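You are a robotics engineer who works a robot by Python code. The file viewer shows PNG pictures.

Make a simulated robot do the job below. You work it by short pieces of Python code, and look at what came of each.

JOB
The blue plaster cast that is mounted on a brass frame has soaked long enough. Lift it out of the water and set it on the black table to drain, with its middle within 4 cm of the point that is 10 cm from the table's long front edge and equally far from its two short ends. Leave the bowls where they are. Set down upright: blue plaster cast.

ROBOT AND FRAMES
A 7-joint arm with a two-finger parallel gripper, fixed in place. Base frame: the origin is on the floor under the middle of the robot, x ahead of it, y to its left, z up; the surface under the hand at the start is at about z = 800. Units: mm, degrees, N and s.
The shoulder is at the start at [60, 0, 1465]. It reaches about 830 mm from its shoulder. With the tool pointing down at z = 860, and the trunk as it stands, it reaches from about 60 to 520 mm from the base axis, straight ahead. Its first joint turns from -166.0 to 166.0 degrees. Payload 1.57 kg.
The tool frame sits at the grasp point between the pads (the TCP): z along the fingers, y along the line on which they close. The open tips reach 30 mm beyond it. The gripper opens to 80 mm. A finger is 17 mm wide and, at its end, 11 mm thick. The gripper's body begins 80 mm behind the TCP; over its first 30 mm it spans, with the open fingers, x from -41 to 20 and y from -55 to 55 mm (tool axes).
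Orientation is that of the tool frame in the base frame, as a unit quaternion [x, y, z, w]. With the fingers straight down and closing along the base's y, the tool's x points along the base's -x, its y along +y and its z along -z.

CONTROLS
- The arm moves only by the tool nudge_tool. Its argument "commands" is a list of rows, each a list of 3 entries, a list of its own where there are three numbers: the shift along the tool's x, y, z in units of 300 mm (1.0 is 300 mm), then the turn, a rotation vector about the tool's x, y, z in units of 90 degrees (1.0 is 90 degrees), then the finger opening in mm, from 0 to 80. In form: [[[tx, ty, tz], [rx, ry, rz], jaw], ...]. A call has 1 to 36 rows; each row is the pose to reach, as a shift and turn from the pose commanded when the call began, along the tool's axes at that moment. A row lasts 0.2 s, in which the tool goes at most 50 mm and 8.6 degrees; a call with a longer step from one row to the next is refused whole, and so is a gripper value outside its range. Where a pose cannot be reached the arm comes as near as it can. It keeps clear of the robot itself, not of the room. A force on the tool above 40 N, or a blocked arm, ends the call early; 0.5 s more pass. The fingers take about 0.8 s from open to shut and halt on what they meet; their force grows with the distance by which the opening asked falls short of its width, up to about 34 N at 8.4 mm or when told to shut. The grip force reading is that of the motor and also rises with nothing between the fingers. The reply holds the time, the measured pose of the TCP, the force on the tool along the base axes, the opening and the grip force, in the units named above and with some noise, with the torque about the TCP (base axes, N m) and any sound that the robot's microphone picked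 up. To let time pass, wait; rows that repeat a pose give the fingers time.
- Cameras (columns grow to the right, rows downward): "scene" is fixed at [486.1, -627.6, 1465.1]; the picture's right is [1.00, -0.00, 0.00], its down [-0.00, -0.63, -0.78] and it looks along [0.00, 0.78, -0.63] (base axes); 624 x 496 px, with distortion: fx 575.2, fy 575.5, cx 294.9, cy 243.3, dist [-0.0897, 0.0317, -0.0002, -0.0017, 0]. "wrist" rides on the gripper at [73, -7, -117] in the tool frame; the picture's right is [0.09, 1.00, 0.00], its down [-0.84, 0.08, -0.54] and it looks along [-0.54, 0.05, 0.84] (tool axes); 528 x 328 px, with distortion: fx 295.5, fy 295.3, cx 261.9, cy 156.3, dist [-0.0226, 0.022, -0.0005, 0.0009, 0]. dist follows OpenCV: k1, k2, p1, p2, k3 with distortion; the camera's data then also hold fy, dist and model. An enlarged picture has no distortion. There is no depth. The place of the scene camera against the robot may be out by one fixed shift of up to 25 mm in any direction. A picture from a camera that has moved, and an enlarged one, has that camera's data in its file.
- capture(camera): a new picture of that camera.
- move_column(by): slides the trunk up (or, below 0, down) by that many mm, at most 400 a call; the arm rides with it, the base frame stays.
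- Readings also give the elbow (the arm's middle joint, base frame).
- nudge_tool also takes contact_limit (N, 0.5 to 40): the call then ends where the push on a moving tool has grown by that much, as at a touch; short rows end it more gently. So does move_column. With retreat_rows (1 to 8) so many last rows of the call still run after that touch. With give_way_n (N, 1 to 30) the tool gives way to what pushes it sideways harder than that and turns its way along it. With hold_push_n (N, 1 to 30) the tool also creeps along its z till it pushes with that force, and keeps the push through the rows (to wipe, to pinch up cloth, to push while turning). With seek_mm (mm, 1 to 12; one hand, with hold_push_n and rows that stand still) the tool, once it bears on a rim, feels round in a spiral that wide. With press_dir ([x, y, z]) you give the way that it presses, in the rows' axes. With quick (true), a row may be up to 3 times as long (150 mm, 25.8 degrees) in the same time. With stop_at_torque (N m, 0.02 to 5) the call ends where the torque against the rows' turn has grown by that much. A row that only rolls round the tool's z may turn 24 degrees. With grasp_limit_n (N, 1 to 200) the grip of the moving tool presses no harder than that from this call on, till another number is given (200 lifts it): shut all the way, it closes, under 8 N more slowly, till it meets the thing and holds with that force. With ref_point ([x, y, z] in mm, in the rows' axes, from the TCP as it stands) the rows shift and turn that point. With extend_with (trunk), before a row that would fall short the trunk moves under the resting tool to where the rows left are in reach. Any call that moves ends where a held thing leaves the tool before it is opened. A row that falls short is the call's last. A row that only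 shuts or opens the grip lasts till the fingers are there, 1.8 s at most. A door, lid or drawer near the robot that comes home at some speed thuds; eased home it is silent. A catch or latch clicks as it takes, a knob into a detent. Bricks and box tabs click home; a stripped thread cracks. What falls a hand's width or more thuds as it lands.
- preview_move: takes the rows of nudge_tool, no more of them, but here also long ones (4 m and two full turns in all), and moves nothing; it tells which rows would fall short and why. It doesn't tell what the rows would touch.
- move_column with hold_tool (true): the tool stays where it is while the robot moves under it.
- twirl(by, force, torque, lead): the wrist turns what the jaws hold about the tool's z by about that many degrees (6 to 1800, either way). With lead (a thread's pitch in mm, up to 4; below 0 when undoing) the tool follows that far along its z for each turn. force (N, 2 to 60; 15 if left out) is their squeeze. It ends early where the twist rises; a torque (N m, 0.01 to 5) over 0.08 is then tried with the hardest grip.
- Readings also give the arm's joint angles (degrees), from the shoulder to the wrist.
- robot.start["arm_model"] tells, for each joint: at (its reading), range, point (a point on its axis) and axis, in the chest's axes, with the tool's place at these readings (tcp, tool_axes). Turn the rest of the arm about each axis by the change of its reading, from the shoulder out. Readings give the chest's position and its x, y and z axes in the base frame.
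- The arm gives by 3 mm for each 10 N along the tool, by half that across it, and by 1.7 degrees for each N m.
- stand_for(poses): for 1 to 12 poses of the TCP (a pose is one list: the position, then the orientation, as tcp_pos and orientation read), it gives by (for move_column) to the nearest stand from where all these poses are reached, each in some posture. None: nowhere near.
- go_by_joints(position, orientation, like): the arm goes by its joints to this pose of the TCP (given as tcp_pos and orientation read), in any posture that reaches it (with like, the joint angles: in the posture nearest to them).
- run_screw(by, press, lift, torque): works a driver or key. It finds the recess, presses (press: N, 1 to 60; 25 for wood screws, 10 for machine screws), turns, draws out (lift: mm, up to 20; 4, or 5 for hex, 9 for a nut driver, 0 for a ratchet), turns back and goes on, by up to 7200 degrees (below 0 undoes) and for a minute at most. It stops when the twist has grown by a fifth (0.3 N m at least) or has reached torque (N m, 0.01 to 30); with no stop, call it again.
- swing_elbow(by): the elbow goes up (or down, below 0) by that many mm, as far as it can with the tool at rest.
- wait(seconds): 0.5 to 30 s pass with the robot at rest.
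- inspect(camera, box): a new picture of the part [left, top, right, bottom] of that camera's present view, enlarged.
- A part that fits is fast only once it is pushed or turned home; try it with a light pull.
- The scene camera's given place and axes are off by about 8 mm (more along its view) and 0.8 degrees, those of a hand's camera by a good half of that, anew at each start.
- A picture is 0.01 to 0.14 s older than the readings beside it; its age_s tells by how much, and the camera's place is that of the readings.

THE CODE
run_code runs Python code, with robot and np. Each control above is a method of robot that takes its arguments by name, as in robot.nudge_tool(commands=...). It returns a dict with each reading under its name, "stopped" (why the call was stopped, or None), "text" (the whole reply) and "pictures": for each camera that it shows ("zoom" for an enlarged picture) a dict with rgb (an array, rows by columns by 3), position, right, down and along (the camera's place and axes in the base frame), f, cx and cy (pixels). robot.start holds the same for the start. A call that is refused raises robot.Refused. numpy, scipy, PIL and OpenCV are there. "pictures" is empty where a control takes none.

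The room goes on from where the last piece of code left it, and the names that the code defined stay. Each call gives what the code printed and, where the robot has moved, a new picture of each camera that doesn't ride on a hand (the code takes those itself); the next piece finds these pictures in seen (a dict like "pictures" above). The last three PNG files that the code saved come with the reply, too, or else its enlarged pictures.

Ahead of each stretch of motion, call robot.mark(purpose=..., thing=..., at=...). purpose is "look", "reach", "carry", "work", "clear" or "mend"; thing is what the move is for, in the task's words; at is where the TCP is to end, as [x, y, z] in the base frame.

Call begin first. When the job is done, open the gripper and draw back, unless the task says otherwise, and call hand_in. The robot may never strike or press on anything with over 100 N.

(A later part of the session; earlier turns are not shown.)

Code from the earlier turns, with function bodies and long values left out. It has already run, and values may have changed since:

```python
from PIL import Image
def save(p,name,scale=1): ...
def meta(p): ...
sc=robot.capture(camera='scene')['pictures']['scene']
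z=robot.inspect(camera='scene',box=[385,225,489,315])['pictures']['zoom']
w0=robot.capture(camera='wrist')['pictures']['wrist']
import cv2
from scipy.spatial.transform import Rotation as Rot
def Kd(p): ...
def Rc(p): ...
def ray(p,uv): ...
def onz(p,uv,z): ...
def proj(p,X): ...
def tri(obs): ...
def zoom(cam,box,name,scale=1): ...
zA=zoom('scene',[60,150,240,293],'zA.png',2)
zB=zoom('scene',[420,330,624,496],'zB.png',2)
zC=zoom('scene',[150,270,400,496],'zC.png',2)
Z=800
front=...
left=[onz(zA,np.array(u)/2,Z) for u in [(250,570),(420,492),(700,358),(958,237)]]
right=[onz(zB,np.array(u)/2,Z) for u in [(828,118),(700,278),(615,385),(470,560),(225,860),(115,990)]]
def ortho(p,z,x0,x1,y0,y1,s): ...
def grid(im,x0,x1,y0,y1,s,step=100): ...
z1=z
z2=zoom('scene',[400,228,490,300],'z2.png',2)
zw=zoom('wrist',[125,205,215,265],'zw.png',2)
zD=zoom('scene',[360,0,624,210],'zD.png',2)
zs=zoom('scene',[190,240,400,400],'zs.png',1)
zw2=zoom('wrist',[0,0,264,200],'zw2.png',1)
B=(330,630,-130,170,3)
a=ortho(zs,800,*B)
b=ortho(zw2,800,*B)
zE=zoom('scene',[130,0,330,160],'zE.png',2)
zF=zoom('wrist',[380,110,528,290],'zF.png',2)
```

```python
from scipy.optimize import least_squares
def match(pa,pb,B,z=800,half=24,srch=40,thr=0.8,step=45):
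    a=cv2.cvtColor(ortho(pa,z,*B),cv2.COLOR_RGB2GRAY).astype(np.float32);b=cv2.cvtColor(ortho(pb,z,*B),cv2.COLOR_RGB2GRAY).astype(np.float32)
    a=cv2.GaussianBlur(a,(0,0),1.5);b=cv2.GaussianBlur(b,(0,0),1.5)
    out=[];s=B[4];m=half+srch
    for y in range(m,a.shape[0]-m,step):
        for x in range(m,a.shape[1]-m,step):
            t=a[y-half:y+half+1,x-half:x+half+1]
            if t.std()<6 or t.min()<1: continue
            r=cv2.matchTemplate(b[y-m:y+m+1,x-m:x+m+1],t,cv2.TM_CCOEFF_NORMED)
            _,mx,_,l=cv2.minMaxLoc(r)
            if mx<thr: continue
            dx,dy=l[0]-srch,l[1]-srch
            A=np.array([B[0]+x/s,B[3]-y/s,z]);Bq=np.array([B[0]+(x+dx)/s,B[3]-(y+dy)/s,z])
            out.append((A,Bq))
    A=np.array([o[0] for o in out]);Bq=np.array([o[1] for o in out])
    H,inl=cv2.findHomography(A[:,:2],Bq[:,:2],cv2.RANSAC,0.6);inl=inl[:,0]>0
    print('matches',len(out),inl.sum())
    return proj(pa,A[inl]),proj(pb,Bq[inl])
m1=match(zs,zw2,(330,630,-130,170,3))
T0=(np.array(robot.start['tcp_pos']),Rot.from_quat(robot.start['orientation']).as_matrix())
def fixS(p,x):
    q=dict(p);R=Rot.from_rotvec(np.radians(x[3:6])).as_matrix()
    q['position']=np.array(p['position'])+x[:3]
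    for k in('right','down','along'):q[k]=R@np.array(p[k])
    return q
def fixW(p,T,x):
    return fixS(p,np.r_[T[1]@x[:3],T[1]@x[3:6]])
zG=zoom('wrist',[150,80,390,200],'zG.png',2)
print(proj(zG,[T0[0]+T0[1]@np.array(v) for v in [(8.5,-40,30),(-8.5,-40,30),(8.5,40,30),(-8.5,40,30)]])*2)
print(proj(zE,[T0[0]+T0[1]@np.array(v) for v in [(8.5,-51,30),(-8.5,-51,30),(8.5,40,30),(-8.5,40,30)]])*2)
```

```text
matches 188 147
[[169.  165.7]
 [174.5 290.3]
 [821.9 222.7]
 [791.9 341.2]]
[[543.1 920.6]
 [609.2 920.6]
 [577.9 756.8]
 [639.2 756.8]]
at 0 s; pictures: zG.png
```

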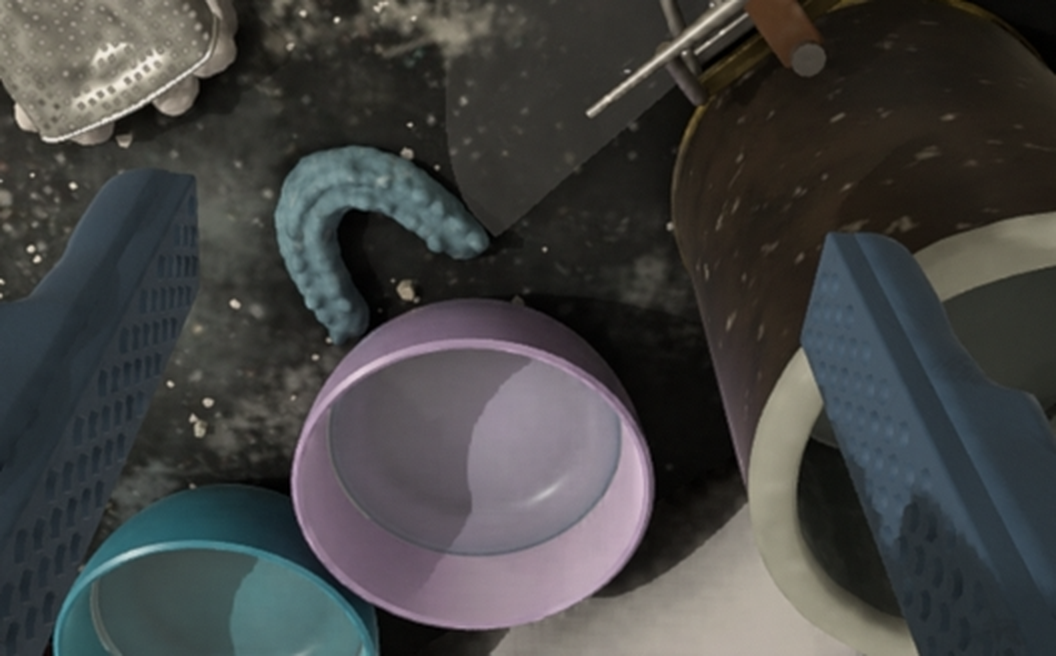

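```python
def rays(p,uv):
    K,d=Kd(p);n=cv2.undistortPoints(np.array(uv,float).reshape(-1,1,2),K,d)[:,0]
    v=np.c_[n,np.ones(len(n))]@Rc(p);return np.array(p['position'],float),v/np.linalg.norm(v,axis=1)[:,None]
def onzs(p,uv,z):
    o,v=rays(p,uv);return o+v*((z-o[2])/v[:,2])[:,None]
def skew(p,u,q,w):
    o,v=ray(p,u);o2,v2=ray(q,w);n=np.cross(v,v2);return (o-o2)@n/np.linalg.norm(n)
def res0(x):
    s=x[:6];w=x[6:12];z=x[12];hw,hg,tz=x[13:16]
    r=[s[:3]/15,s[3:]/0.6,w[:3]/3,w[3:]/0.35,[(z-800)/5,(hw-7.7)/1,(hg-39.5)/1,(tz-30)/1]]
    r.append(((onzs(fixS(zs,s),m1[0],z)-onzs(fixW(zw2,T0,w),m1[1],z))[:,:2]).ravel()/1.5)
    P=lambda L:[T0[0]+T0[1]@np.array(v) for v in L]
    r.append((proj(fixW(zG,T0,w),P([(hw,-hg,tz),(-hw,-hg,tz),(hw,hg,tz),(-hw,hg,tz)]))*2-np.array([(194,176),(199,280),(829,233),(802,340)])).ravel()/4)
    r.append((proj(fixS(zE,s),P([(8.5,-hg-9,tz),(-8.5,-hg-9,tz),(-8.5,hg,tz)]))*2-np.array([(578,890),(645,890),(672,730)])).ravel()/5)
    r.append([skew(fixS(z2,s),(570/2,545/2),fixW(zw,T0,w),(535/2,508/2))/.7,skew(fixS(z2,s),(703/2,765/2),fixW(zw,T0,w),(295/2,522/2))/.7])
    return np.concatenate(r)
x0=np.r_[np.zeros(12),800,7.7,39.5,30]
f=least_squares(res0,x0);X=f.x
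np.set_printoptions(precision=2,suppress=True)
print(X,f.cost,np.sqrt(np.diag(np.linalg.inv(f.jac.T@f.jac))))
S=lambda p:fixS(p,X[:6]);W=lambda p,T:fixW(p,T,X[6:12])
k1=tri([(S(z2),(570/2,545/2)),(W(zw,T0),(535/2,508/2))]);k2=tri([(S(z2),(703/2,765/2)),(W(zw,T0),(295/2,522/2))]);print(k1,k2)
mid=(k1[0]+k2[0])/2;nn=k1[0]-k2[0];nn/=np.linalg.norm(nn);print(nn)
def sym(u1,u2):
    o,v1=ray(S(z2),np.array(u1)/2);o,v2=ray(S(z2),np.array(u2)/2)
    M=np.eye(3)-2*np.outer(nn,nn);o2=mid+M@(o-mid);v2m=M@v2
    t=np.linalg.lstsq(np.c_[v1,-v2m],o2-o,rcond=None)[0]
    A=o+t[0]*v1;Bq=o+t[1]*v2;return A,Bq,np.linalg.norm(A-Bq)
for n,a,b in [('cross',(665,318),(822,570)),('pins',(705,193),(942,558)),('pin front',(668,205),(905,578)),('pin back',(745,182),(982,542)),('block front',(865,268),(950,402)),('block back',(922,262),(1008,395)),('molar',(445,545),(590,790))]:
    print(n,sym(a,b))
# rim
rimS=np.array([(86,222),(110,172),(160,140),(240,124),(320,134),(470,262),(455,315),(400,360),(310,373),(220,360),(150,322),(100,270)],float)
rimW=np.array([(360,240),(480,283),(600,368),(670,460),(688,540),(670,598)],float)/2
def rr(c): return np.r_[np.linalg.norm(onzs(S(z1),rimS,c[2])[:,:2]-c[:2],axis=1)-c[3],np.linalg.norm(onzs(W(zw,T0),rimW,c[2])[:,:2]-c[:2],axis=1)-c[3]]
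g=least_squares(rr,[700,60,860,55]);print('rim',g.x,g.fun)
wl=onzs(S(z2),np.array([(78,272),(130,302),(895,728),(1160,875)])/2,X[12]);print('wall',wl,wl[:,:2]@[.7071,.7071])
```

```text
[-12.83   7.48 -16.19   0.25  -0.61   0.15   1.82  -0.96  -3.73   0.55
   0.1   -0.11 805.22   7.6   40.12  30.55] 8.2093191895596 [4.11 8.52 4.86 0.16 0.14 0.24 0.87 0.76 1.77 0.2  0.12 0.23 2.52 0.28
 0.47 0.94]
(array([719.54,  82.47, 837.2 ]), [0.17652428041565404, 0.17652428041570833]) (array([727.37,  44.29, 836.83]), [0.17423305868417296, 0.1742330586841433])
[-0.2   0.98  0.01]
cross (array([725.95,  86.44, 869.02]), array([734.61,  42.51, 868.37]), np.float64(44.788108853500056))
pins (array([731.38,  97.99, 878.66]), array([744.25,  33.87, 877.86]), np.float64(65.40344177674419))
pin front (array([727.25,  97.72, 877.02]), array([740.14,  32.48, 876.07]), np.float64(66.51306687161075))
pin back (array([736.  ,  98.55, 879.91]), array([748.77,  35.15, 879.15]), np.float64(64.67996586773359))
block front (array([745.31,  79.57, 882.39]), array([749.67,  56.17, 881.86]), np.float64(23.80472307327132))
block back (array([752.28,  80.95, 882.23]), array([756.66,  57.65, 881.73]), np.float64(23.711311170133985))
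molar (array([704.18,  81.53, 837.71]), array([712.99,  39.14, 837.37]), np.float64(43.29240415268496))
rim [694.97  56.96 855.95  54.09] [ 0.57 -0.35 -0.72  0.06  0.21 -0.09 -0.87  0.17 -0.27  0.88 -0.2   0.18
  0.09 -0.24 -0.88 -0.07  0.78  0.76]
wall [[678.39 172.76 805.22]
 [684.26 166.62 805.22]
 [765.38  85.34 805.22]
 [791.22  59.58 805.22]] [601.84 601.66 601.55 601.6 ]
at 0 s; pictures: none, as the robot has not moved
```

```python
N=np.array([.7071,.7071,0]);A_=np.array([.7071,-.7071,0]);NW=601.6
def onplane(p,uv,n,d):
    o,v=ray(p,uv);return o+v*(d-o@n)/(v@n)
c1=onplane(S(zE),(760/2,422/2),np.array([1.,0,0]),415);s1=onplane(S(zE),(960/2,655/2),N,NW)
print('box corner',c1,'shadow',s1,onplane(W(zF,T0),(808/2,350/2),N,NW), onz(S(zE),(760/2,422/2),1135))
c2=np.array([749.8,34,878]);s2=onplane(S(z2),(1012/2,595/2),N,NW)
for c,s in((c1,s1),(c2,s2)):
    d=(c-s)/np.linalg.norm(c-s);print(d)
sh=onplane(S(zD),(362/2,845/2),N,NW);o,v=ray(S(zD),(185/2,385/2))
print('shadow corner',sh,sh@A_)
for cz in (1130,1135,1140,1145):
    c1=onz(S(zE),(760/2,422/2),cz)
    pn=np.cross(v,sh-o);d=(c1-s1)/np.linalg.norm(c1-s1);L=s1+d*((o-s1)@pn)/(d@pn)
    t=np.linalg.lstsq(np.c_[v,-(L-sh)],sh-o,rcond=None)[0];C=o+t[0]*v
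    print(c1,'L',L,'dir from s2',(L-s2)/np.linalg.norm(L-s2),'cab',C,'a',C@A_,'depth',NW-C@N)
for D in(100,150,200,250,300):
    C=onplane(S(zD),(185/2,385/2),N,NW-D);print(D,C,C@A_,(C-sh)/np.linalg.norm(C-sh))
U=np.array([nn[1],-nn[0],0]);U/=np.linalg.norm(U);V=np.array([-U[1],U[0],0]);Zv=np.array([0,0,1.])
def Rtool(U,th,side=1):
    V=np.array([-U[1],U[0],0]);z=U*np.sin(np.radians(th))-Zv*np.cos(np.radians(th));x=side*V
    return np.c_[x,np.cross(z,x),z]
def pose(p,R): return [float(a) for a in np.r_[p,Rot.from_matrix(R).as_quat()]]
for th in (30,35,40):
    R=Rtool(U,th);G=np.r_[mid[:2],0]+U*18.5+Zv*873.5-R[:,2]*22
    Pl=np.array([450,10,885])
    print(th,G,robot.stand_for(poses=[pose(G-R[:,2]*60,R),pose(G,R),pose(G+[-10,0,70],R),pose(Pl,R)])['text'])
```

```text
box corner [ 415.    179.38 1133.4 ] shadow [459.41 391.39 975.45] [453.84 396.96 978.96] [ 415.3   175.32 1135.  ]
[-0.17 -0.79  0.59]
[-0.34 -0.66  0.67]
shadow corner [706.79 144.01 970.04] 397.93802521479614
[ 414.37  187.99 1130.  ] L [  102.67 -1219.64  2199.58] dir from s2 [-0.33 -0.65  0.68] cab [ 557.63 -192.68 1273.62] a 530.5432801478828 depth 343.54765478263226
[ 415.3   175.32 1135.  ] L [  144.19 -1152.48  2115.49] dir from s2 [-0.33 -0.65  0.68] cab [ 555.08 -205.59 1278.92] a 537.871582195448 depth 354.4798134056807
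[ 416.22  162.65 1140.  ] L [  178.3  -1097.29  2046.39] dir from s2 [-0.33 -0.66  0.68] cab [ 552.6  -218.13 1284.06] a 544.986672807581 depth 365.09390909719866
[ 417.14  149.98 1145.  ] L [  206.83 -1051.14  1988.6 ] dir from s2 [-0.33 -0.66  0.67] cab [ 550.2  -230.31 1289.05] a 551.8977234059664 depth 375.40362353078524
100 [ 614.4    94.98 1155.65] 367.28268004459443 [-0.43 -0.23  0.87]
150 [ 602.74   35.92 1179.87] 400.7998576682097 [-0.4  -0.42  0.81]
200 [ 591.09  -23.13 1204.09] 434.31703529182505 [-0.37 -0.54  0.75]
250 [ 579.43  -82.19 1228.31] 467.8342129154404 [-0.35 -0.62  0.71]
300 [ 567.78 -141.25 1252.53] 501.35139053905556 [-0.33 -0.67  0.66]
30 [730.8   64.89 892.55] by: -300.0
35 [729.22  64.56 891.52] by: -300.0
40 [727.72  64.26 890.35] by: -300.0
at 0 s; pictures: scene
```

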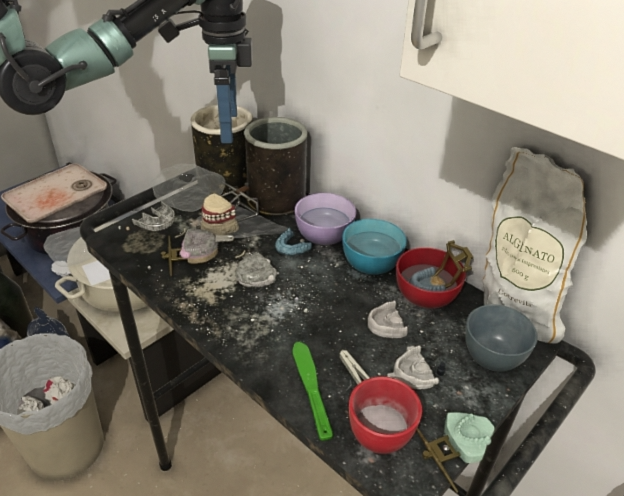

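```python
from scipy.spatial.transform import Slerp
cmd=[T0[0].copy(),T0[1].copy()]
def rows_for(poses,base=None):
    p0,R0=base or cmd
    return [[(R0.T@(p-p0)/300).tolist(),(Rot.from_matrix(R0.T@R).as_rotvec()/(np.pi/2)).tolist(),float(j)] for p,R,j in poses]
def ease(n):
    t=np.arange(1,n+1)/n;return 3*t*t-2*t**3
def bez(P,s):
    P=[np.array(p,float) for p in P]
    while len(P)>1:P=[a+(b-a)*s for a,b in zip(P[:-1],P[1:])]
    return P[0]
def path(P,R0,R1,j0,j1,n):
    sl=Slerp([0,1],Rot.from_matrix([R0,R1]))
    return [(bez(P,s),sl(min(s,1)).as_matrix(),j0+(j1-j0)*s) for s in ease(n)]
def go(poses,**k):
    r=robot.nudge_tool(commands=rows_for(poses),**k)
    if r['stopped'] is None: cmd[0],cmd[1]=poses[-1][0].copy(),poses[-1][1].copy()
    else: cmd[0],cmd[1]=TT(r)
    print(r['text']);return r
def TT(r): return (np.array(r['tcp_pos'],float),Rot.from_quat(r['orientation']).as_matrix())
RG=Rtool(U,32)
P1=np.array([630,46,1000.])
pth=path([cmd[0],[520,70,1040],P1],cmd[1],RG,80,44,17)
print(robot.preview_move(commands=rows_for(pth))['text'])
am=robot.start['arm_model']
def fk(q,cz=1466.2):
    R=np.eye(3);t=np.zeros(3);pts=[]
    for i in range(7):
        p=np.array(am['point'][i]);pts.append(R@p+t)
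        Ri=Rot.from_rotvec(np.array(am['axis'][i])*np.radians(q[i]-am['at'][i])).as_matrix()
        t=t+R@(p-Ri@p);R=R@Ri
    off=np.array([0,0,cz]);return R@np.array(am['tcp'])+t+off,R@np.array(am['tool_axes']).T,np.array(pts)+off
def ik(p,R,cz,q0):
    def r(q):
        a,b,_=fk(q,cz);return np.r_[a-p,300*Rot.from_matrix(b@R.T).as_rotvec(),0.003*(q-q0)]
    lo,hi=np.array(am['range']).T;f=least_squares(r,np.clip(q0,lo+.1,hi-.1),bounds=(lo,hi));return f.x,np.linalg.norm(f.fun[:6])
G=np.r_[mid[:2],0]+U*18.5+Zv*873.5-RG[:,2]*22
for dz in(-220,-250,-300):
    q=np.array(am['at'])
    for n,p,c in[('P1',P1,0),('P1',P1,dz),('G',G,dz),('lift',G+[-10,0,70],dz),('place',np.array([450,10,885.]),dz)]:
        q,e=ik(p,RG,1466+c,q);print(dz,n,q.round(),round(e,2),fk(q,1466+c)[2][3].round())
```

```text
every row is in reach
-220 P1 [ -9.  25.   9.  68.   3. -61.  77.] 0.0 [ 212.   19. 1206.]
-220 P1 [ -9.  37.   8.  93.   1. -98.  80.] 0.0 [ 262.   27. 1024.]
-220 G [ -7.  52.   7.  44.  -0. -64.  79.] 0.0 [ 312.   28. 1083.]
-220 lift [ -8.  51.   7.  59.  -0. -78.  80.] 0.0 [ 311.   31. 1081.]
-220 place [ -6.  -5.   8. 127.   8. -90.  79.] 0.0 [ 62.  -4. 944.]
-250 P1 [ -9.  25.   9.  68.   3. -61.  77.] 0.0 [ 212.   19. 1206.]
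-250 P1 [  -9.   40.    8.   94.    0. -102.   80.] 0.0 [ 275.   28. 1006.]
-250 G [ -7.  52.   7.  49.  -0. -70.  80.] 0.0 [ 313.   29. 1055.]
-250 lift [ -8.  53.   7.  61.  -1. -82.  80.] 0.0 [ 316.   32. 1061.]
-250 place [ -6.  -2.   9. 130.   8. -97.  79.] 0.0 [ 78.  -3. 915.]
-300 P1 [ -9.  25.   9.  68.   3. -61.  77.] 0.0 [ 212.   19. 1206.]
-300 P1 [  -8.   47.    7.   94.   -0. -108.   80.] 0.0 [296.  30. 981.]
-300 G [ -8.  54.   7.  55.  -1. -77.  80.] 0.0 [ 320.   30. 1016.]
-300 lift [ -8.  58.   7.  62.  -1. -88.  81.] 0.0 [ 328.   33. 1031.]
-300 place [  -6.    5.    9.  134.    7. -108.   79.] 0.0 [114.   1. 869.]
at 0 s; pictures: scene
```

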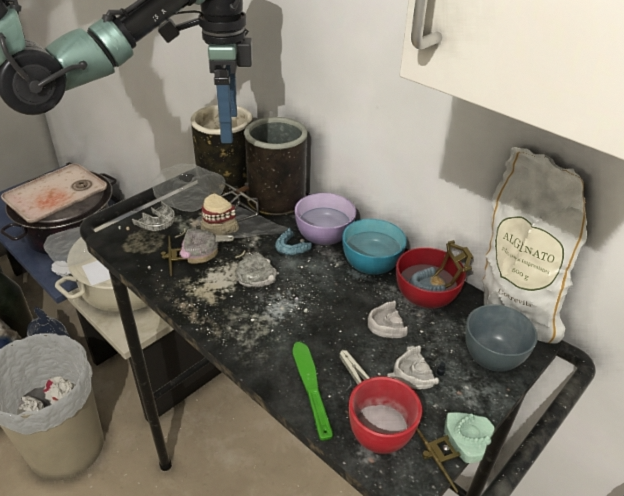

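```python
robot.mark(purpose='reach',thing='blue plaster cast on its brass frame',at=[float(a) for a in G.round()])
r1=go(pth)
T1=TT(r1)
c=robot.capture(camera='wrist');w1=c['pictures']['wrist'];save(w1,'w1.png',2);print(c['text'])
print(proj(w1,[[740,66,878],[695,57,856]]))
```

```text
clock: 3.9
tcp_pos: [629.7, 47.3, 998.8]
orientation: [0.607, 0.745, 0.215, 0.174]
contact_force: [-1.1, -1.0, -0.4]
ft_torque: [0.0, 0.0, 0.01]
grip_width: 44.8
gripper_force: 0.0
joint angles: [-9.0, 25.0, 9.3, 67.8, 2.9, -61.2, 77.2]
elbow: [210.6, 19.0, 1205.9]
joints allow a turn about the tool's z of: [180.0, -340.0]
trunk travel left (down, up): [-840.0, 150.0]
chest position: [-0.2, -0.2, 1466.2]
chest axes: [[1.0, 0.0, 0.0], [0.0, 1.0, 0.0], [0.0, 0.0, 1.0]]
taken
[[294.18  67.84]
 [240.02  64.22]]
at 4 s; pictures: scene, w1.png
```

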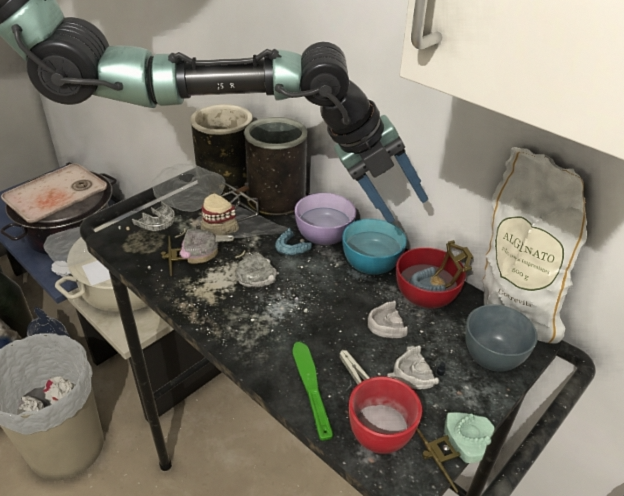

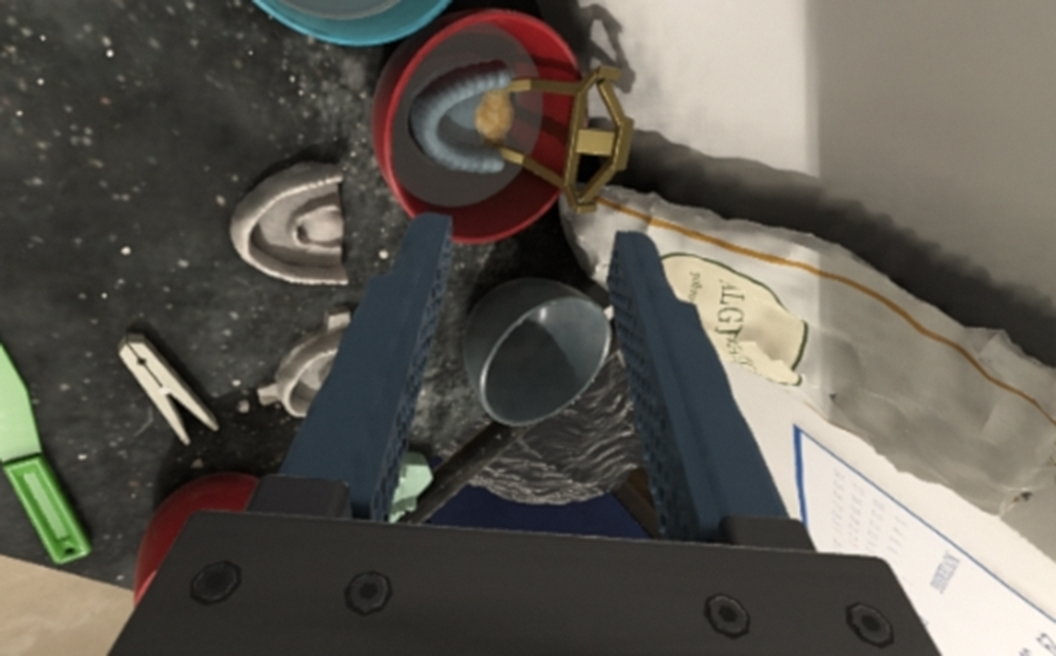

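```python
w1z=zoom('wrist',[175,0,345,125],'w1z.png',2)
w1t=zoom('wrist',[0,0,200,240],'w1t.png',1)
s1h=zoom('scene',[335,140,455,236],'s1h.png',2)
w1f=zoom('wrist',[190,90,350,180],'w1f.png',2)
save(w1z,'w1z.png',3)
```

```text
at 4 s; pictures: s1h.png, w1f.png, w1z.png
```

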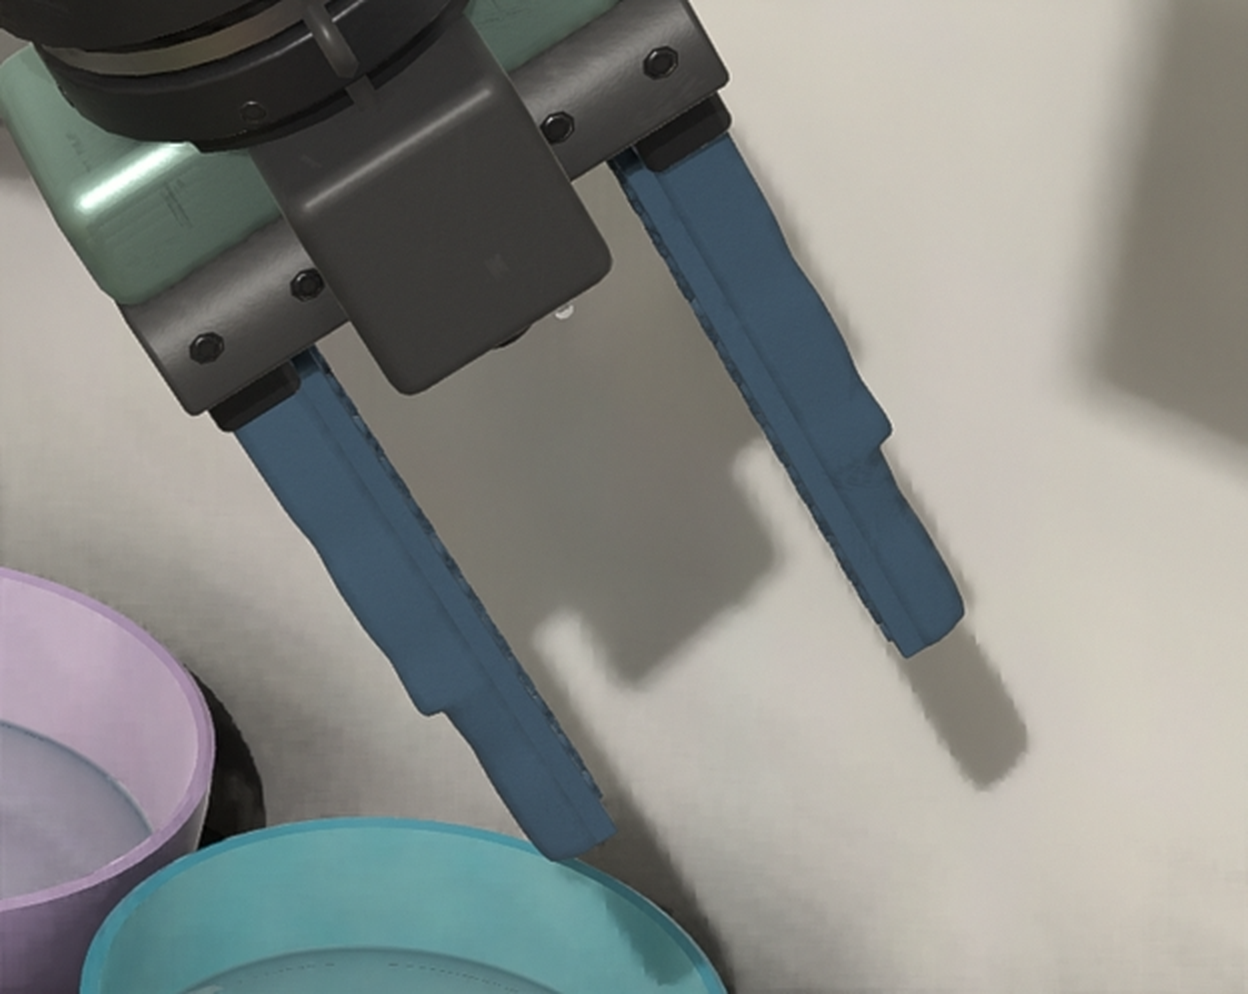

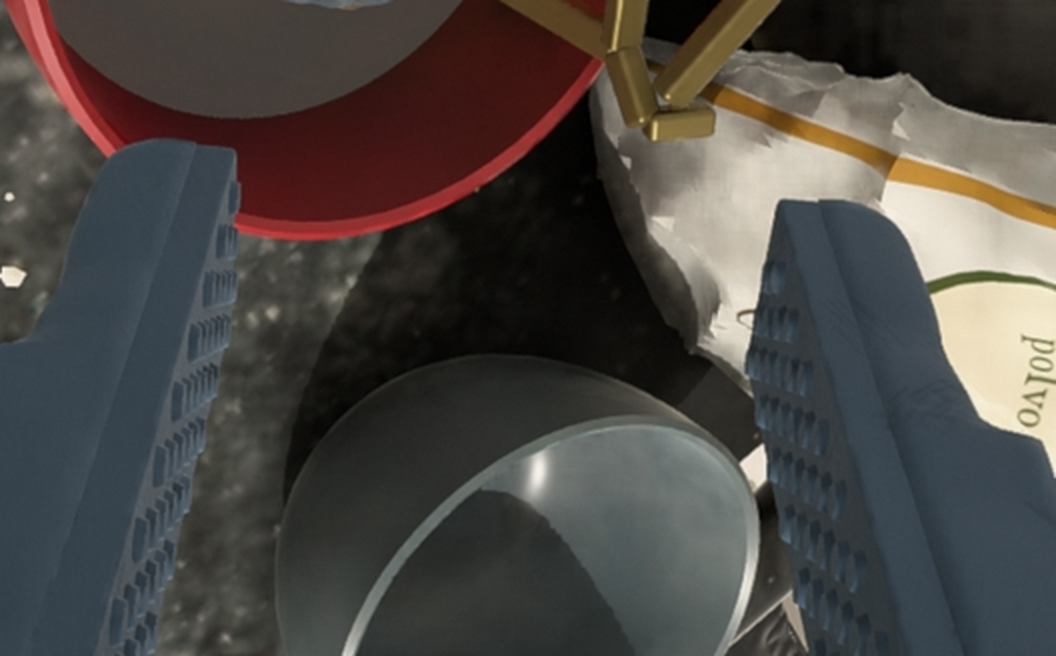

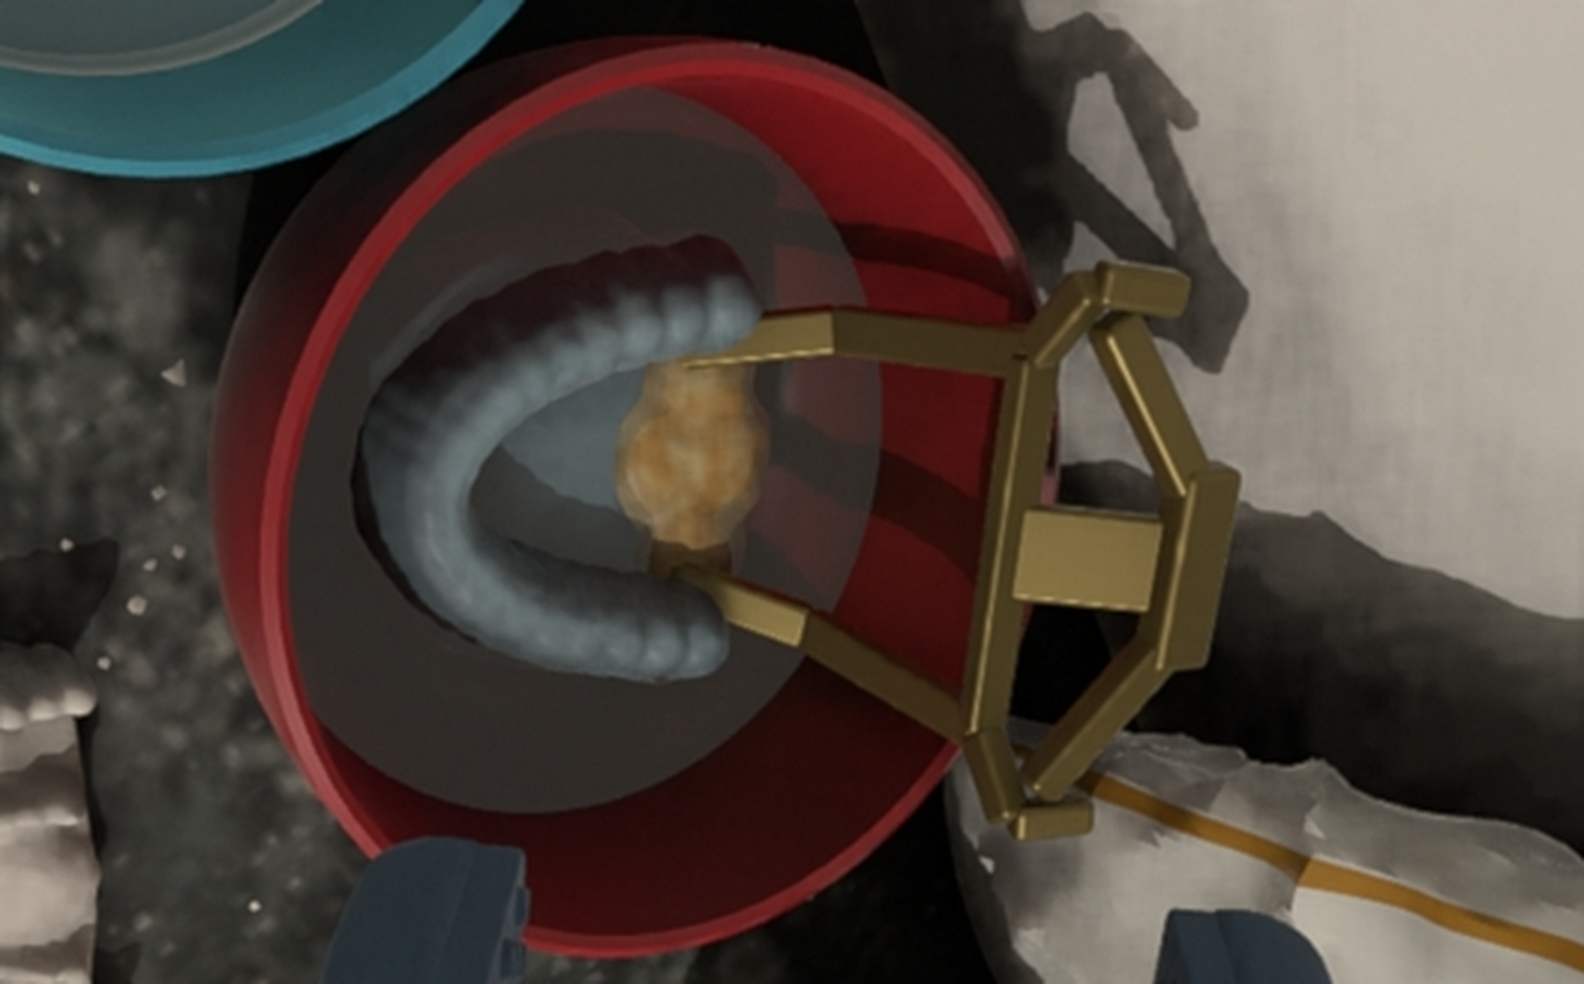

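```python
m2=match(zs,w1t,(420,680,-170,110,3),z=803,srch=45)
pts={'kneeF':((570,545),(832,333)),'kneeN':((703,765),(805,627)),'plFF':((752,395),(1025,512)),'plFN':((783,458),(1013,598)),
'bFF':((865,268),(1197,470)),'bBF':((922,262),(1238,474)),'bBN':((1008,395),(1205,664)),'bFN':((948,402),(1160,667)),
'crF':((655,316),(1018,357)),'crN':((818,570),(970,736)),'pinFf':((668,205),(1105,290)),'pinNf':((905,572),(1018,826))}
def res1(x):
    s=x[:6];w=x[6:12];z=x[12];hw,hg,tz=x[13:16];hg1=x[16]
    r=[res0(x[:16]),[(hg1-22.7)/1]]
    r.append(((onzs(fixS(zs,s),m2[0],z)-onzs(fixW(w1t,T1,w),m2[1],z))[:,:2]).ravel()/1.2)
    P=lambda L:[T1[0]+T1[1]@np.array(v) for v in L]
    r.append((proj(fixW(w1f,T1,w),P([(hw,-hg1,tz),(hw,hg1,tz)]))*2-np.array([(235,150),(778,200)])).ravel()/5)
    r.append((proj(fixS(s1h,s),P([(-hw,-hg1,tz),(-hw,hg1,tz)]))*2-np.array([(615,833),(908,657)])).ravel()/5)
    r.append([skew(fixS(z2,s),np.array(a)/2,fixW(w1z,T1,w),np.array(b)/3)/.6 for a,b in pts.values()])
    for k,u in(('kneeF',(535,508)),('kneeN',(295,522))):
        ob=[(fixS(z2,s),np.array(pts[k][0])/2),(fixW(w1z,T1,w),np.array(pts[k][1])/3),(fixW(zw,T0,w),np.array(u)/2)]
        Xk=tri(ob)[0]
        for p,uv in ob:
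            o,v=ray(p,uv);r.append(np.cross(Xk-o,v)/.5)
    return np.concatenate(r)
f=least_squares(res1,np.r_[X[:16],22.7]);X=f.x
print(X,f.cost,np.sqrt(np.diag(np.linalg.inv(f.jac.T@f.jac))))
Q={}
for k,(a,b) in pts.items():
    Q[k],e=tri([(S(z2),np.array(a)/2),(W(w1z,T1),np.array(b)/3)]);print(k,Q[k],round(e[0],2))
d=Q['crF']-Q['crN']+Q['pinFf']-Q['pinNf']+Q['kneeF']-Q['kneeN'];print(np.degrees(np.arctan2(-d[0],d[1])),d)
wl=onzs(S(z2),np.array([(78,272),(130,302),(895,728),(1160,875)])/2,X[12]);print('wall',wl,wl@N)
print('shadow pin near',tri([(S(z2),(1010/2,597/2)),(W(w1z,T1),(1100/3,640/3))]))
rimW1=np.array([(262,540),(345,285),(520,100),(720,47),(900,100),(1020,270),(820,897),(620,957),(305,780)])/3
def rr(c): return np.r_[np.linalg.norm(onzs(S(z1),rimS,c[2])[:,:2]-c[:2],axis=1)-c[3],np.linalg.norm(onzs(W(w1z,T1),rimW1,c[2])[:,:2]-c[:2],axis=1)-c[3]]
g=least_squares(rr,[700,60,860,55]);RIM=g.x;print('rim',g.x,g.fun)
```

```text
matches 92 44
[ -8.43  -9.4   -6.91   0.2   -0.58   0.3    3.17  -1.2   -6.69   0.55
   0.13  -0.2  800.34   7.82  40.9   30.75  23.43] 18.17010626963598 [2.71 1.6  1.91 0.12 0.11 0.15 0.44 0.42 0.93 0.12 0.09 0.09 1.11 0.23
 0.29 0.86 0.26]
kneeF [726.76  80.14 833.  ] 0.06
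kneeN [735.12  41.59 832.42] 0.12
plFF [739.67  68.19 866.69] 0.66
plFN [741.41  57.36 866.59] 0.15
bFF [753.82  78.77 878.15] 0.05
bBF [760.56  79.4  878.53] 0.07
bBN [765.29  55.36 878.7 ] 0.44
bFN [757.99  54.1  878.52] 0.35
crF [732.48  85.53 864.74] 0.23
crN [741.66  38.58 865.86] 0.09
pinFf [734.69  95.73 873.81] 0.06
pinNf [747.95  29.44 873.57] 0.05
11.46882052076732 [-30.8  151.79  -0.3 ]
wall [[684.7  172.36 800.34]
 [690.7  166.12 800.34]
 [773.74  83.39 800.34]
 [800.19  57.16 800.34]] [606.03 605.86 606.08 606.24]
shadow pin near (array([770.08,  50.32, 852.21]), [0.8024997459254528, 0.8024997459254315])
rim [701.65  54.03 852.32  55.27] [ 0.28 -0.58 -0.87  0.04  0.27  0.08 -0.79  0.13 -0.48  0.58 -0.57 -0.17
  0.05 -0.31  0.52  0.39  0.77 -0.66  0.83 -0.3   0.78]
at 4 s; pictures: none, as the robot has not moved
```

```python
yaw=np.radians(11.5);U=np.array([np.cos(yaw),np.sin(yaw),0]);V=np.array([-U[1],U[0],0])
RG=Rtool(U,33)
cb=(Q['crF']+Q['crN'])/2-Zv*4.8;bk=(Q['bBF']+Q['bBN'])/2
C=(cb+bk)/2
print('width',(bk-cb)@RG[:,1],(bk-cb)@RG[:,2])
G=C-V*3-RG[:,2]*21.5
PG=G-RG[:,2]*26
print(G,PG)
robot.mark(purpose='reach',thing='blue plaster cast on its brass frame',at=[float(a) for a in G.round()])
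r=robot.move_column(by=-215,hold_tool=True);print(r['text'])
```

```text
width 32.00209606481149 -0.811831066661609
[739.12  59.44 887.59] [725.24  56.62 909.39]
clock: 7.6
tcp_pos: [630.1, 47.5, 999.3]
orientation: [0.607, 0.745, 0.214, 0.174]
contact_force: [0.7, 0.3, 0.6]
ft_torque: [-0.02, 0.0, 0.02]
grip_width: 44.8
gripper_force: 0.0
joint angles: [-8.8, 36.3, 8.1, 92.7, 0.9, -97.2, 79.6]
elbow: [259.3, 26.2, 1027.4]
trunk travel left (down, up): [-625.0, 365.0]
chest position: [-0.7, -0.1, 1250.9]
chest axes: [[1.0, 0.0, 0.0], [0.0, 1.0, 0.0], [0.0, 0.0, 1.0]]
at 8 s; pictures: scene
```

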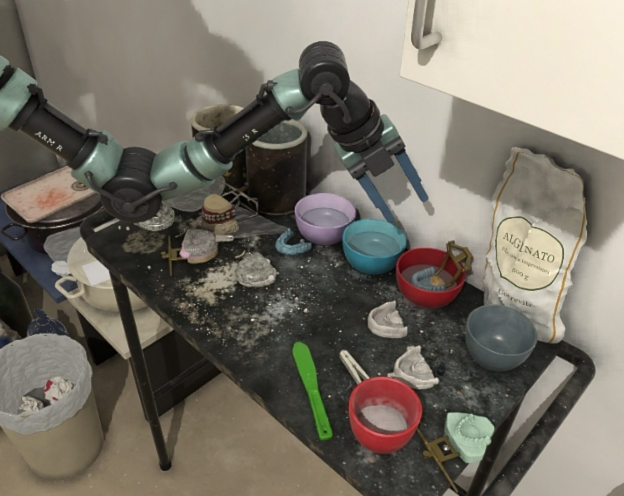

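```python
pth=path([cmd[0],PG-RG[:,2]*55,PG],cmd[1],RG,44,38,10)
pth=[(p,R,38) for p,R,j in pth]
pv=robot.preview_move(commands=rows_for(pth+[(G,RG,38),(G+[-8,-3,75],RG,38)]))['text'];print(pv)
if 'every row' in pv:
    r2=go(pth);T2=TT(r2)
    w2=robot.capture(camera='wrist')['pictures']['wrist'];save(w2,'w2.png',2)
    w2z=zoom('wrist',[160,0,380,160],'w2z.png',3)
    s2z=zoom('scene',[400,200,500,280],'s2z.png',2)
    print(T2[0]-PG)
    for k in Q: print(k,proj(W(w2z,T2),Q[k])[0]*3)
```

```text
every row is in reach
clock: 10.1
tcp_pos: [725.4, 58.9, 907.4]
orientation: [0.605, 0.744, 0.22, 0.181]
contact_force: [0.1, 0.0, 0.7]
ft_torque: [0.01, 0.02, 0.0]
grip_width: 38.1
gripper_force: 0.2
joint angles: [-7.2, 48.9, 8.1, 50.8, 0.0, -67.0, 78.3]
elbow: [305.2, 28.5, 1079.7]
joints allow a turn about the tool's z of: [110.0, -280.0]
trunk travel left (down, up): [-625.0, 365.0]
chest position: [-0.7, -0.1, 1250.9]
chest axes: [[1.0, 0.0, 0.0], [0.0, 1.0, 0.0], [0.0, 0.0, 1.0]]
[ 0.16  2.28 -1.99]
kneeF [462.88 397.51]
kneeN [459.34 738.02]
plFF [703.4  636.73]
plFN [689.51 737.96]
bFF [914.03 586.87]
bBF [969.84 587.33]
bBN [930.69 809.35]
bFN [873.26 819.38]
crF [676.91 447.54]
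crN [643.27 897.44]
pinFf [779.76 367.41]
pinNf [ 707.27 1004.89]
at 10 s; pictures: scene, w2.png, w2z.png, s2z.png
```

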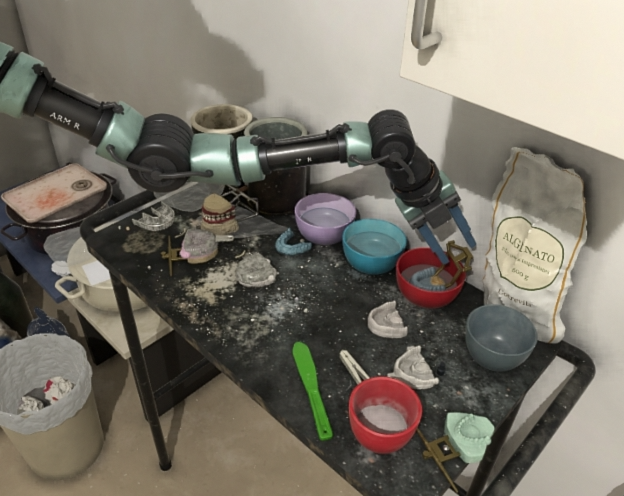

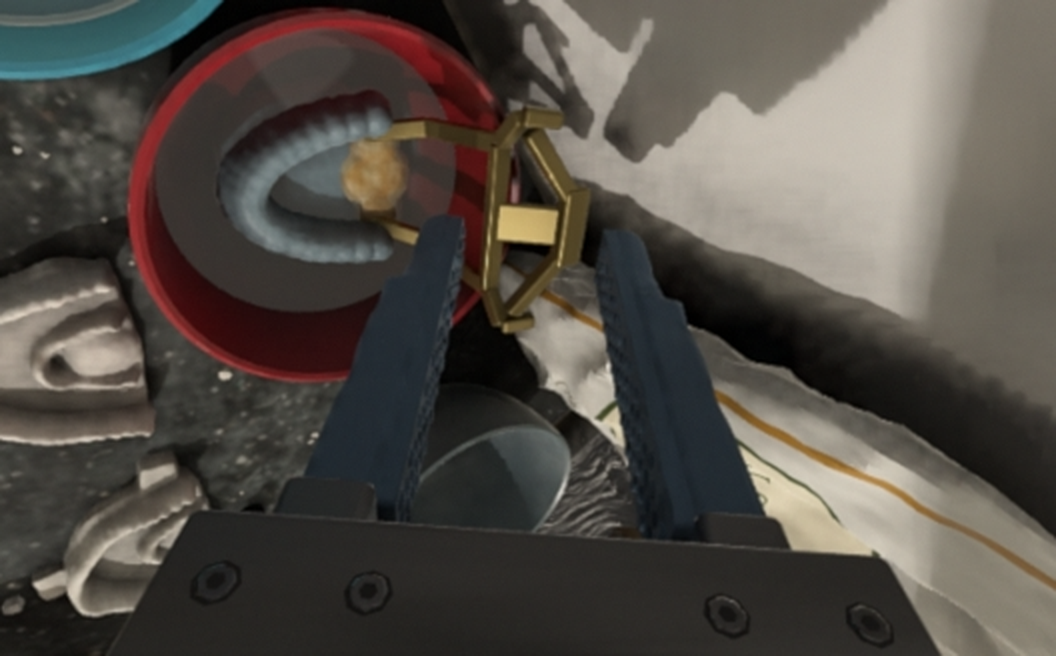

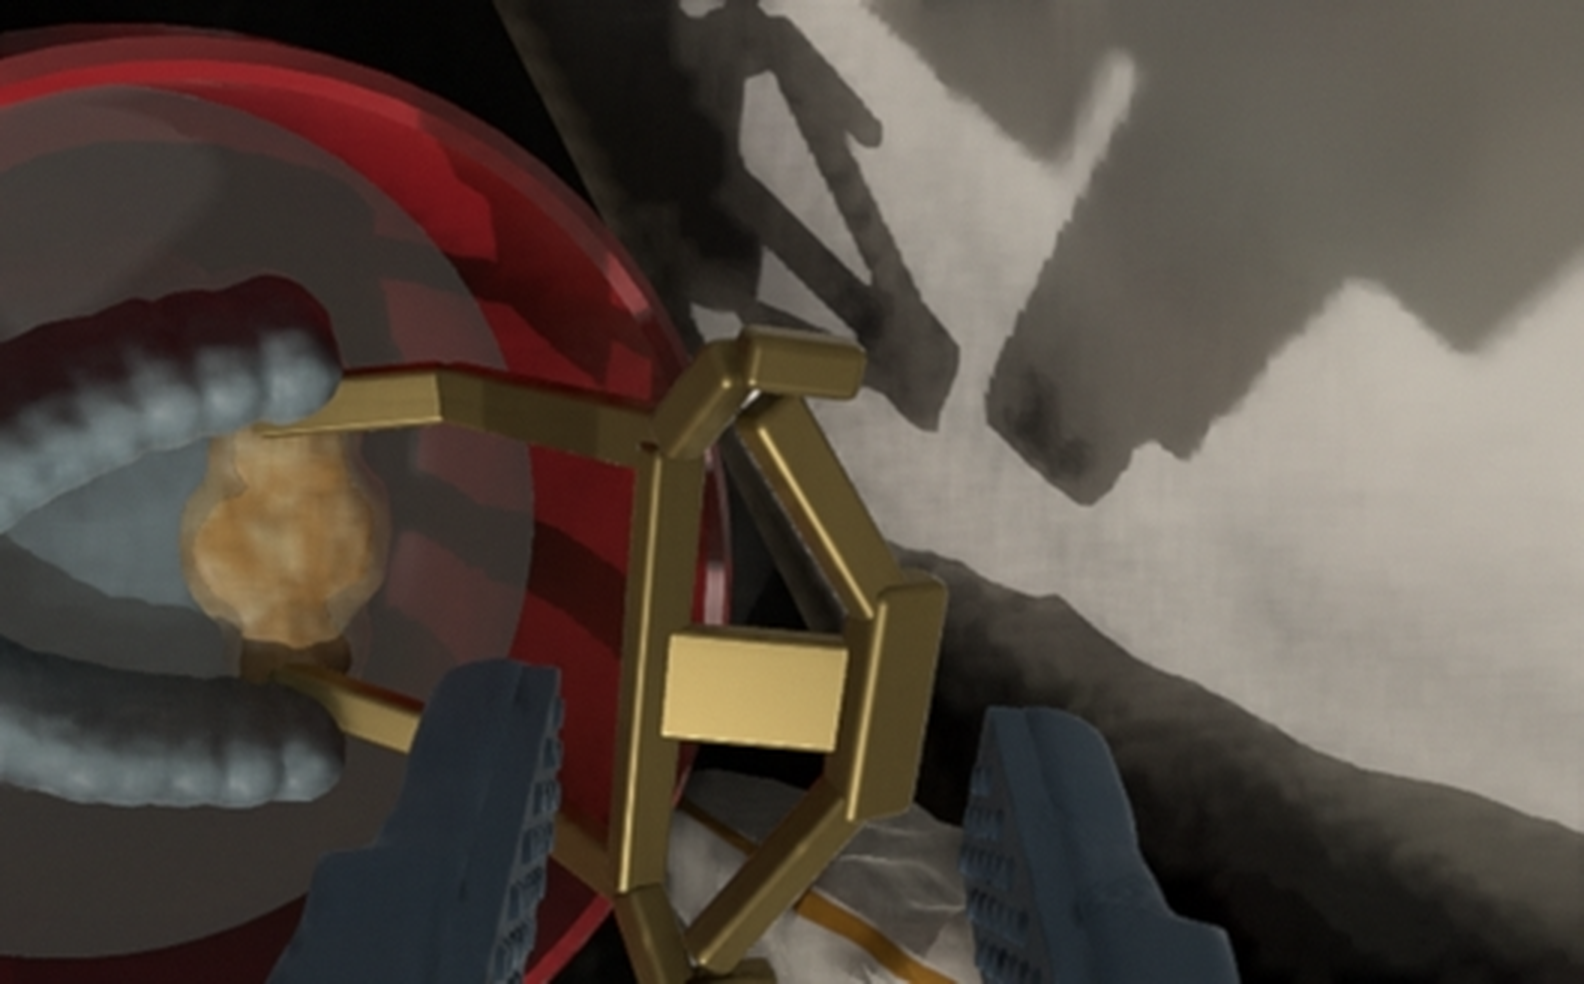

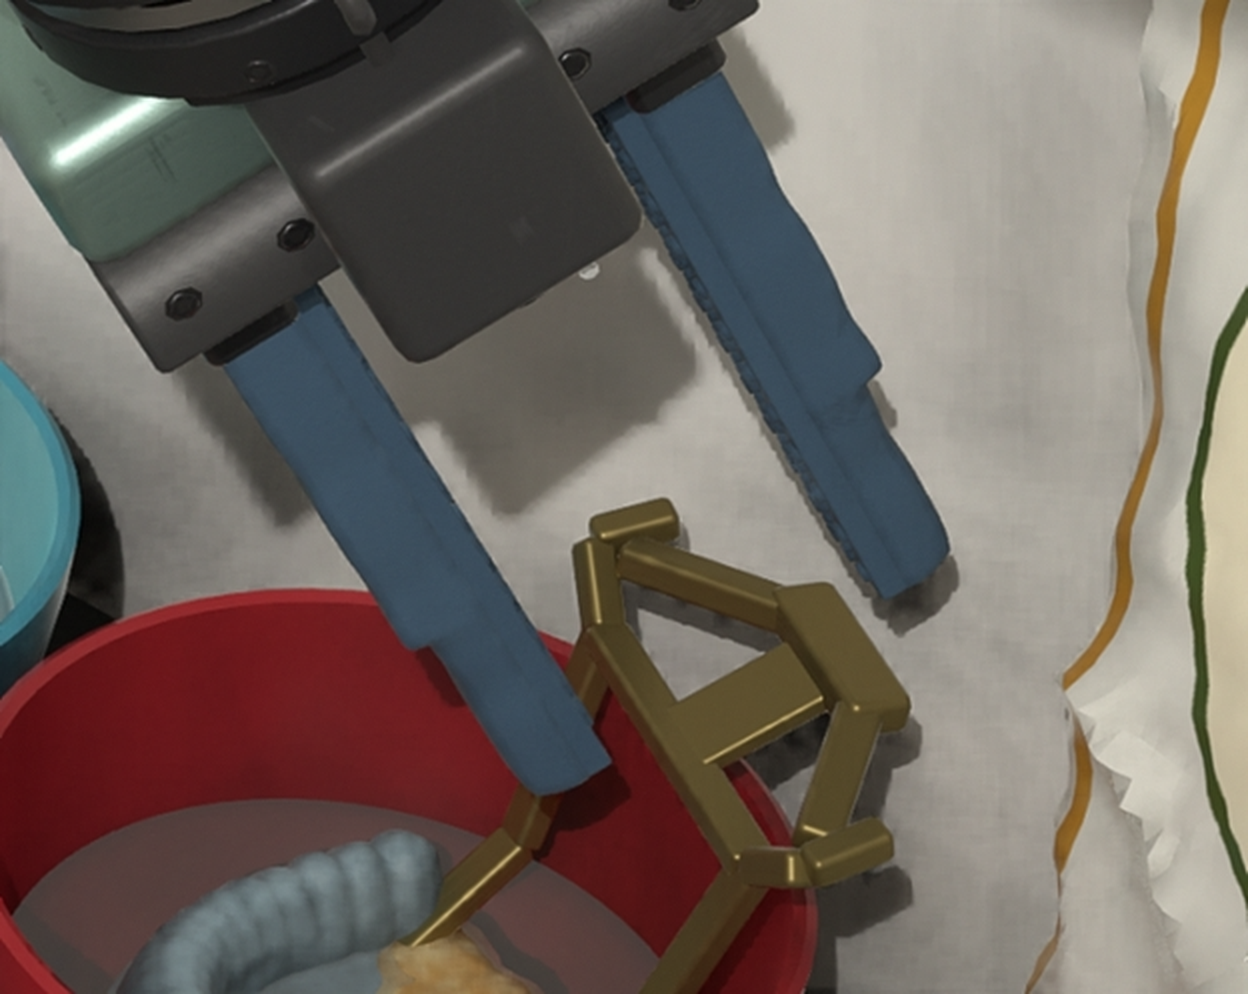

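```python
p2={'kneeF':(438,397),'plFF':(674,635),'plFN':(663,735),'bFF':(882,592),'bBF':(943,588),'bBN':(910,808),'bFN':(850,818),'crF':(652,447),'crN':(622,892),'pinFf':(750,366)}
def dT(T,e): return (T[0]+e[:3],Rot.from_rotvec(np.radians(e[3:])).as_matrix()@T[1])
def camT(p,T,w,e):
    q=fixW(p,T,w);R=Rot.from_rotvec(np.radians(e[3:])).as_matrix()
    return fixS(q,np.r_[R@(q['position']-T[0])+T[0]+e[:3]-q['position'],e[3:]])
def obs(k,x):
    return [(fixS(z2,x[:6]),np.array(pts[k][0])/2),(fixW(w1z,T1,x[6:12]),np.array(pts[k][1])/3),(camT(w2z,T2,x[6:12],x[18:24]),np.array(p2[k])/3)]
def res2(x):
    s=x[:6];w=x[6:12];hw,hg,tz=x[13:16];hg2=x[17];e=x[18:24]
    r=[res1(x[:17]),[(hg2-20)/.7],e[:3]/1.0,e[3:]/0.2]
    Te=dT(T2,e);P=lambda L:[Te[0]+Te[1]@np.array(v) for v in L]
    r.append((proj(camT(w2z,T2,w,e),P([(hw,-hg2,tz),(hw,hg2,tz)]))*3-np.array([(559,669),(987,708)])).ravel()/3)
    r.append((proj(fixS(s2z,s),P([(-hw,-hg2,tz),(-hw,hg2,tz)]))*2-np.array([(611,763),(889,599)])).ravel()/3)
    for k in p2:
        ob=obs(k,x);Xk=tri(ob)[0]
        for p,uv in ob:
            o,v=ray(p,uv);r.append(np.cross(Xk-o,v)/.4)
    return np.concatenate(r)
f=least_squares(res2,np.r_[X[:17],20,np.zeros(6)]);X=f.x
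print(X,f.cost)
Te=dT(T2,X[18:24]);Qt={}
for k in p2:
    Q[k],e=tri(obs(k,X));Qt[k]=Te[1].T@(Q[k]-Te[0]);print(k,Q[k],np.round(e,2),'tool',Qt[k])
wl=onzs(S(z2),np.array([(78,272),(130,302),(895,728),(1160,875)])/2,X[12]);print('wall',wl@N)
cw=camT(w2z,T2,X[6:12],X[18:24])
print('wall wrist',onzs(cw,np.array([(497,3),(598,210)])/3,X[12])@N)
# crossbar's lower front edge, seen by the wrist camera, on the vertical plane through its front
for uv in[(637,480),(611,860)]:
    e=onz(cw,np.array(uv)/3,Q['crF'][2]-4.5);print(e,Te[1].T@(e-Te[0]))
sp=tri([(S(s2z),(900/2,634/2)),(cw,(990/3,420/3))]);print('tip shadow',sp,sp[0]@N)
```

```text
[ -7.09 -10.8   -6.67   0.28  -0.54   0.38   3.34   0.64  -6.84   0.8
   0.13  -0.19 800.99   7.52  40.83  30.47  23.43  19.98   1.26   0.42
   0.95   0.06  -0.1   -0.07] 64.87093116179426
kneeF [726.76  80.38 833.66] [0.13 0.01 0.13] tool [ 20.8  -37.24  64.84]
plFF [739.66  68.47 867.21] [0.84 0.47 0.38] tool [  6.44 -10.32  42.4 ]
plFN [741.5   57.71 867.04] [0.27 0.09 0.28] tool [ -4.47 -10.74  42.36]
bFF [753.63  78.75 878.89] [0.21 0.41 0.54] tool [13.66  9.26 41.23]
bBF [760.57  79.6  879.15] [0.2  0.1  0.22] tool [13.09 15.24 44.84]
bBN [765.51  55.7  879.23] [0.45 0.38 0.06] tool [-11.31  15.27  44.83]
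bFN [758.16  54.43 879.03] [0.3  0.38 0.08] tool [-11.07   8.92  40.92]
crF [732.62  85.8  865.42] [0.19 0.23 0.04] tool [ 24.84 -14.12  42.  ]
crN [741.97  39.07 866.18] [0.1  0.26 0.22] tool [-22.82 -14.    41.31]
pinFf [734.74  95.99 874.45] [0.11 0.04 0.15] tool [34.37 -5.7  36.68]
wall [606.34 606.17 606.37 606.52]
wall wrist [606.84 606.52]
[734.89  81.46 860.92] [ 20.14 -15.47  46.51]
[743.22  40.37 860.92] [-21.79 -15.64  46.52]
tip shadow (array([777.13,  92.49, 860.13]), [0.08583370991729941, 0.08583370991733573]) 614.907685879722
at 10 s; pictures: none, as the robot has not moved
```

```python
dl=np.array([-2.5,0,24.5])
print('wall gap',606.4-(Te[0]+Te[1]@(dl+[8.5,30.5,30]))@N)
G2=cmd[0]+cmd[1]@dl
pth=path([cmd[0],cmd[0]+cmd[1]@np.array([-2.5,0,10]),G2],RG,RG,38,38,6)
r3=go(pth,contact_limit=4);T3=TT(r3)
print(T2[1].T@(T3[0]-T2[0]))
w3z=zoom('wrist',[180,50,360,190],'w3z.png',2)
s3z=zoom('scene',[400,215,500,295],'s3z.png',2)
```

```text
wall gap 1.1307387845038193
clock: 11.7
tcp_pos: [738.3, 57.6, 886.9]
orientation: [0.605, 0.744, 0.22, 0.181]
contact_force: [-0.5, -0.4, 1.1]
ft_torque: [0.03, 0.01, 0.01]
grip_width: 38.1
gripper_force: 0.1
joint angles: [-6.3, 53.5, 8.1, 38.6, -0.1, -59.4, 77.9]
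elbow: [319.0, 26.3, 1096.3]
joints allow a turn about the tool's z of: [100.0, -270.0]
trunk travel left (down, up): [-625.0, 365.0]
chest position: [-0.7, -0.1, 1250.9]
chest axes: [[1.0, 0.0, 0.0], [0.0, 1.0, 0.0], [0.0, 0.0, 1.0]]
[-3.83 -0.84 23.94]
at 12 s; pictures: scene, w3z.png, s3z.png
```

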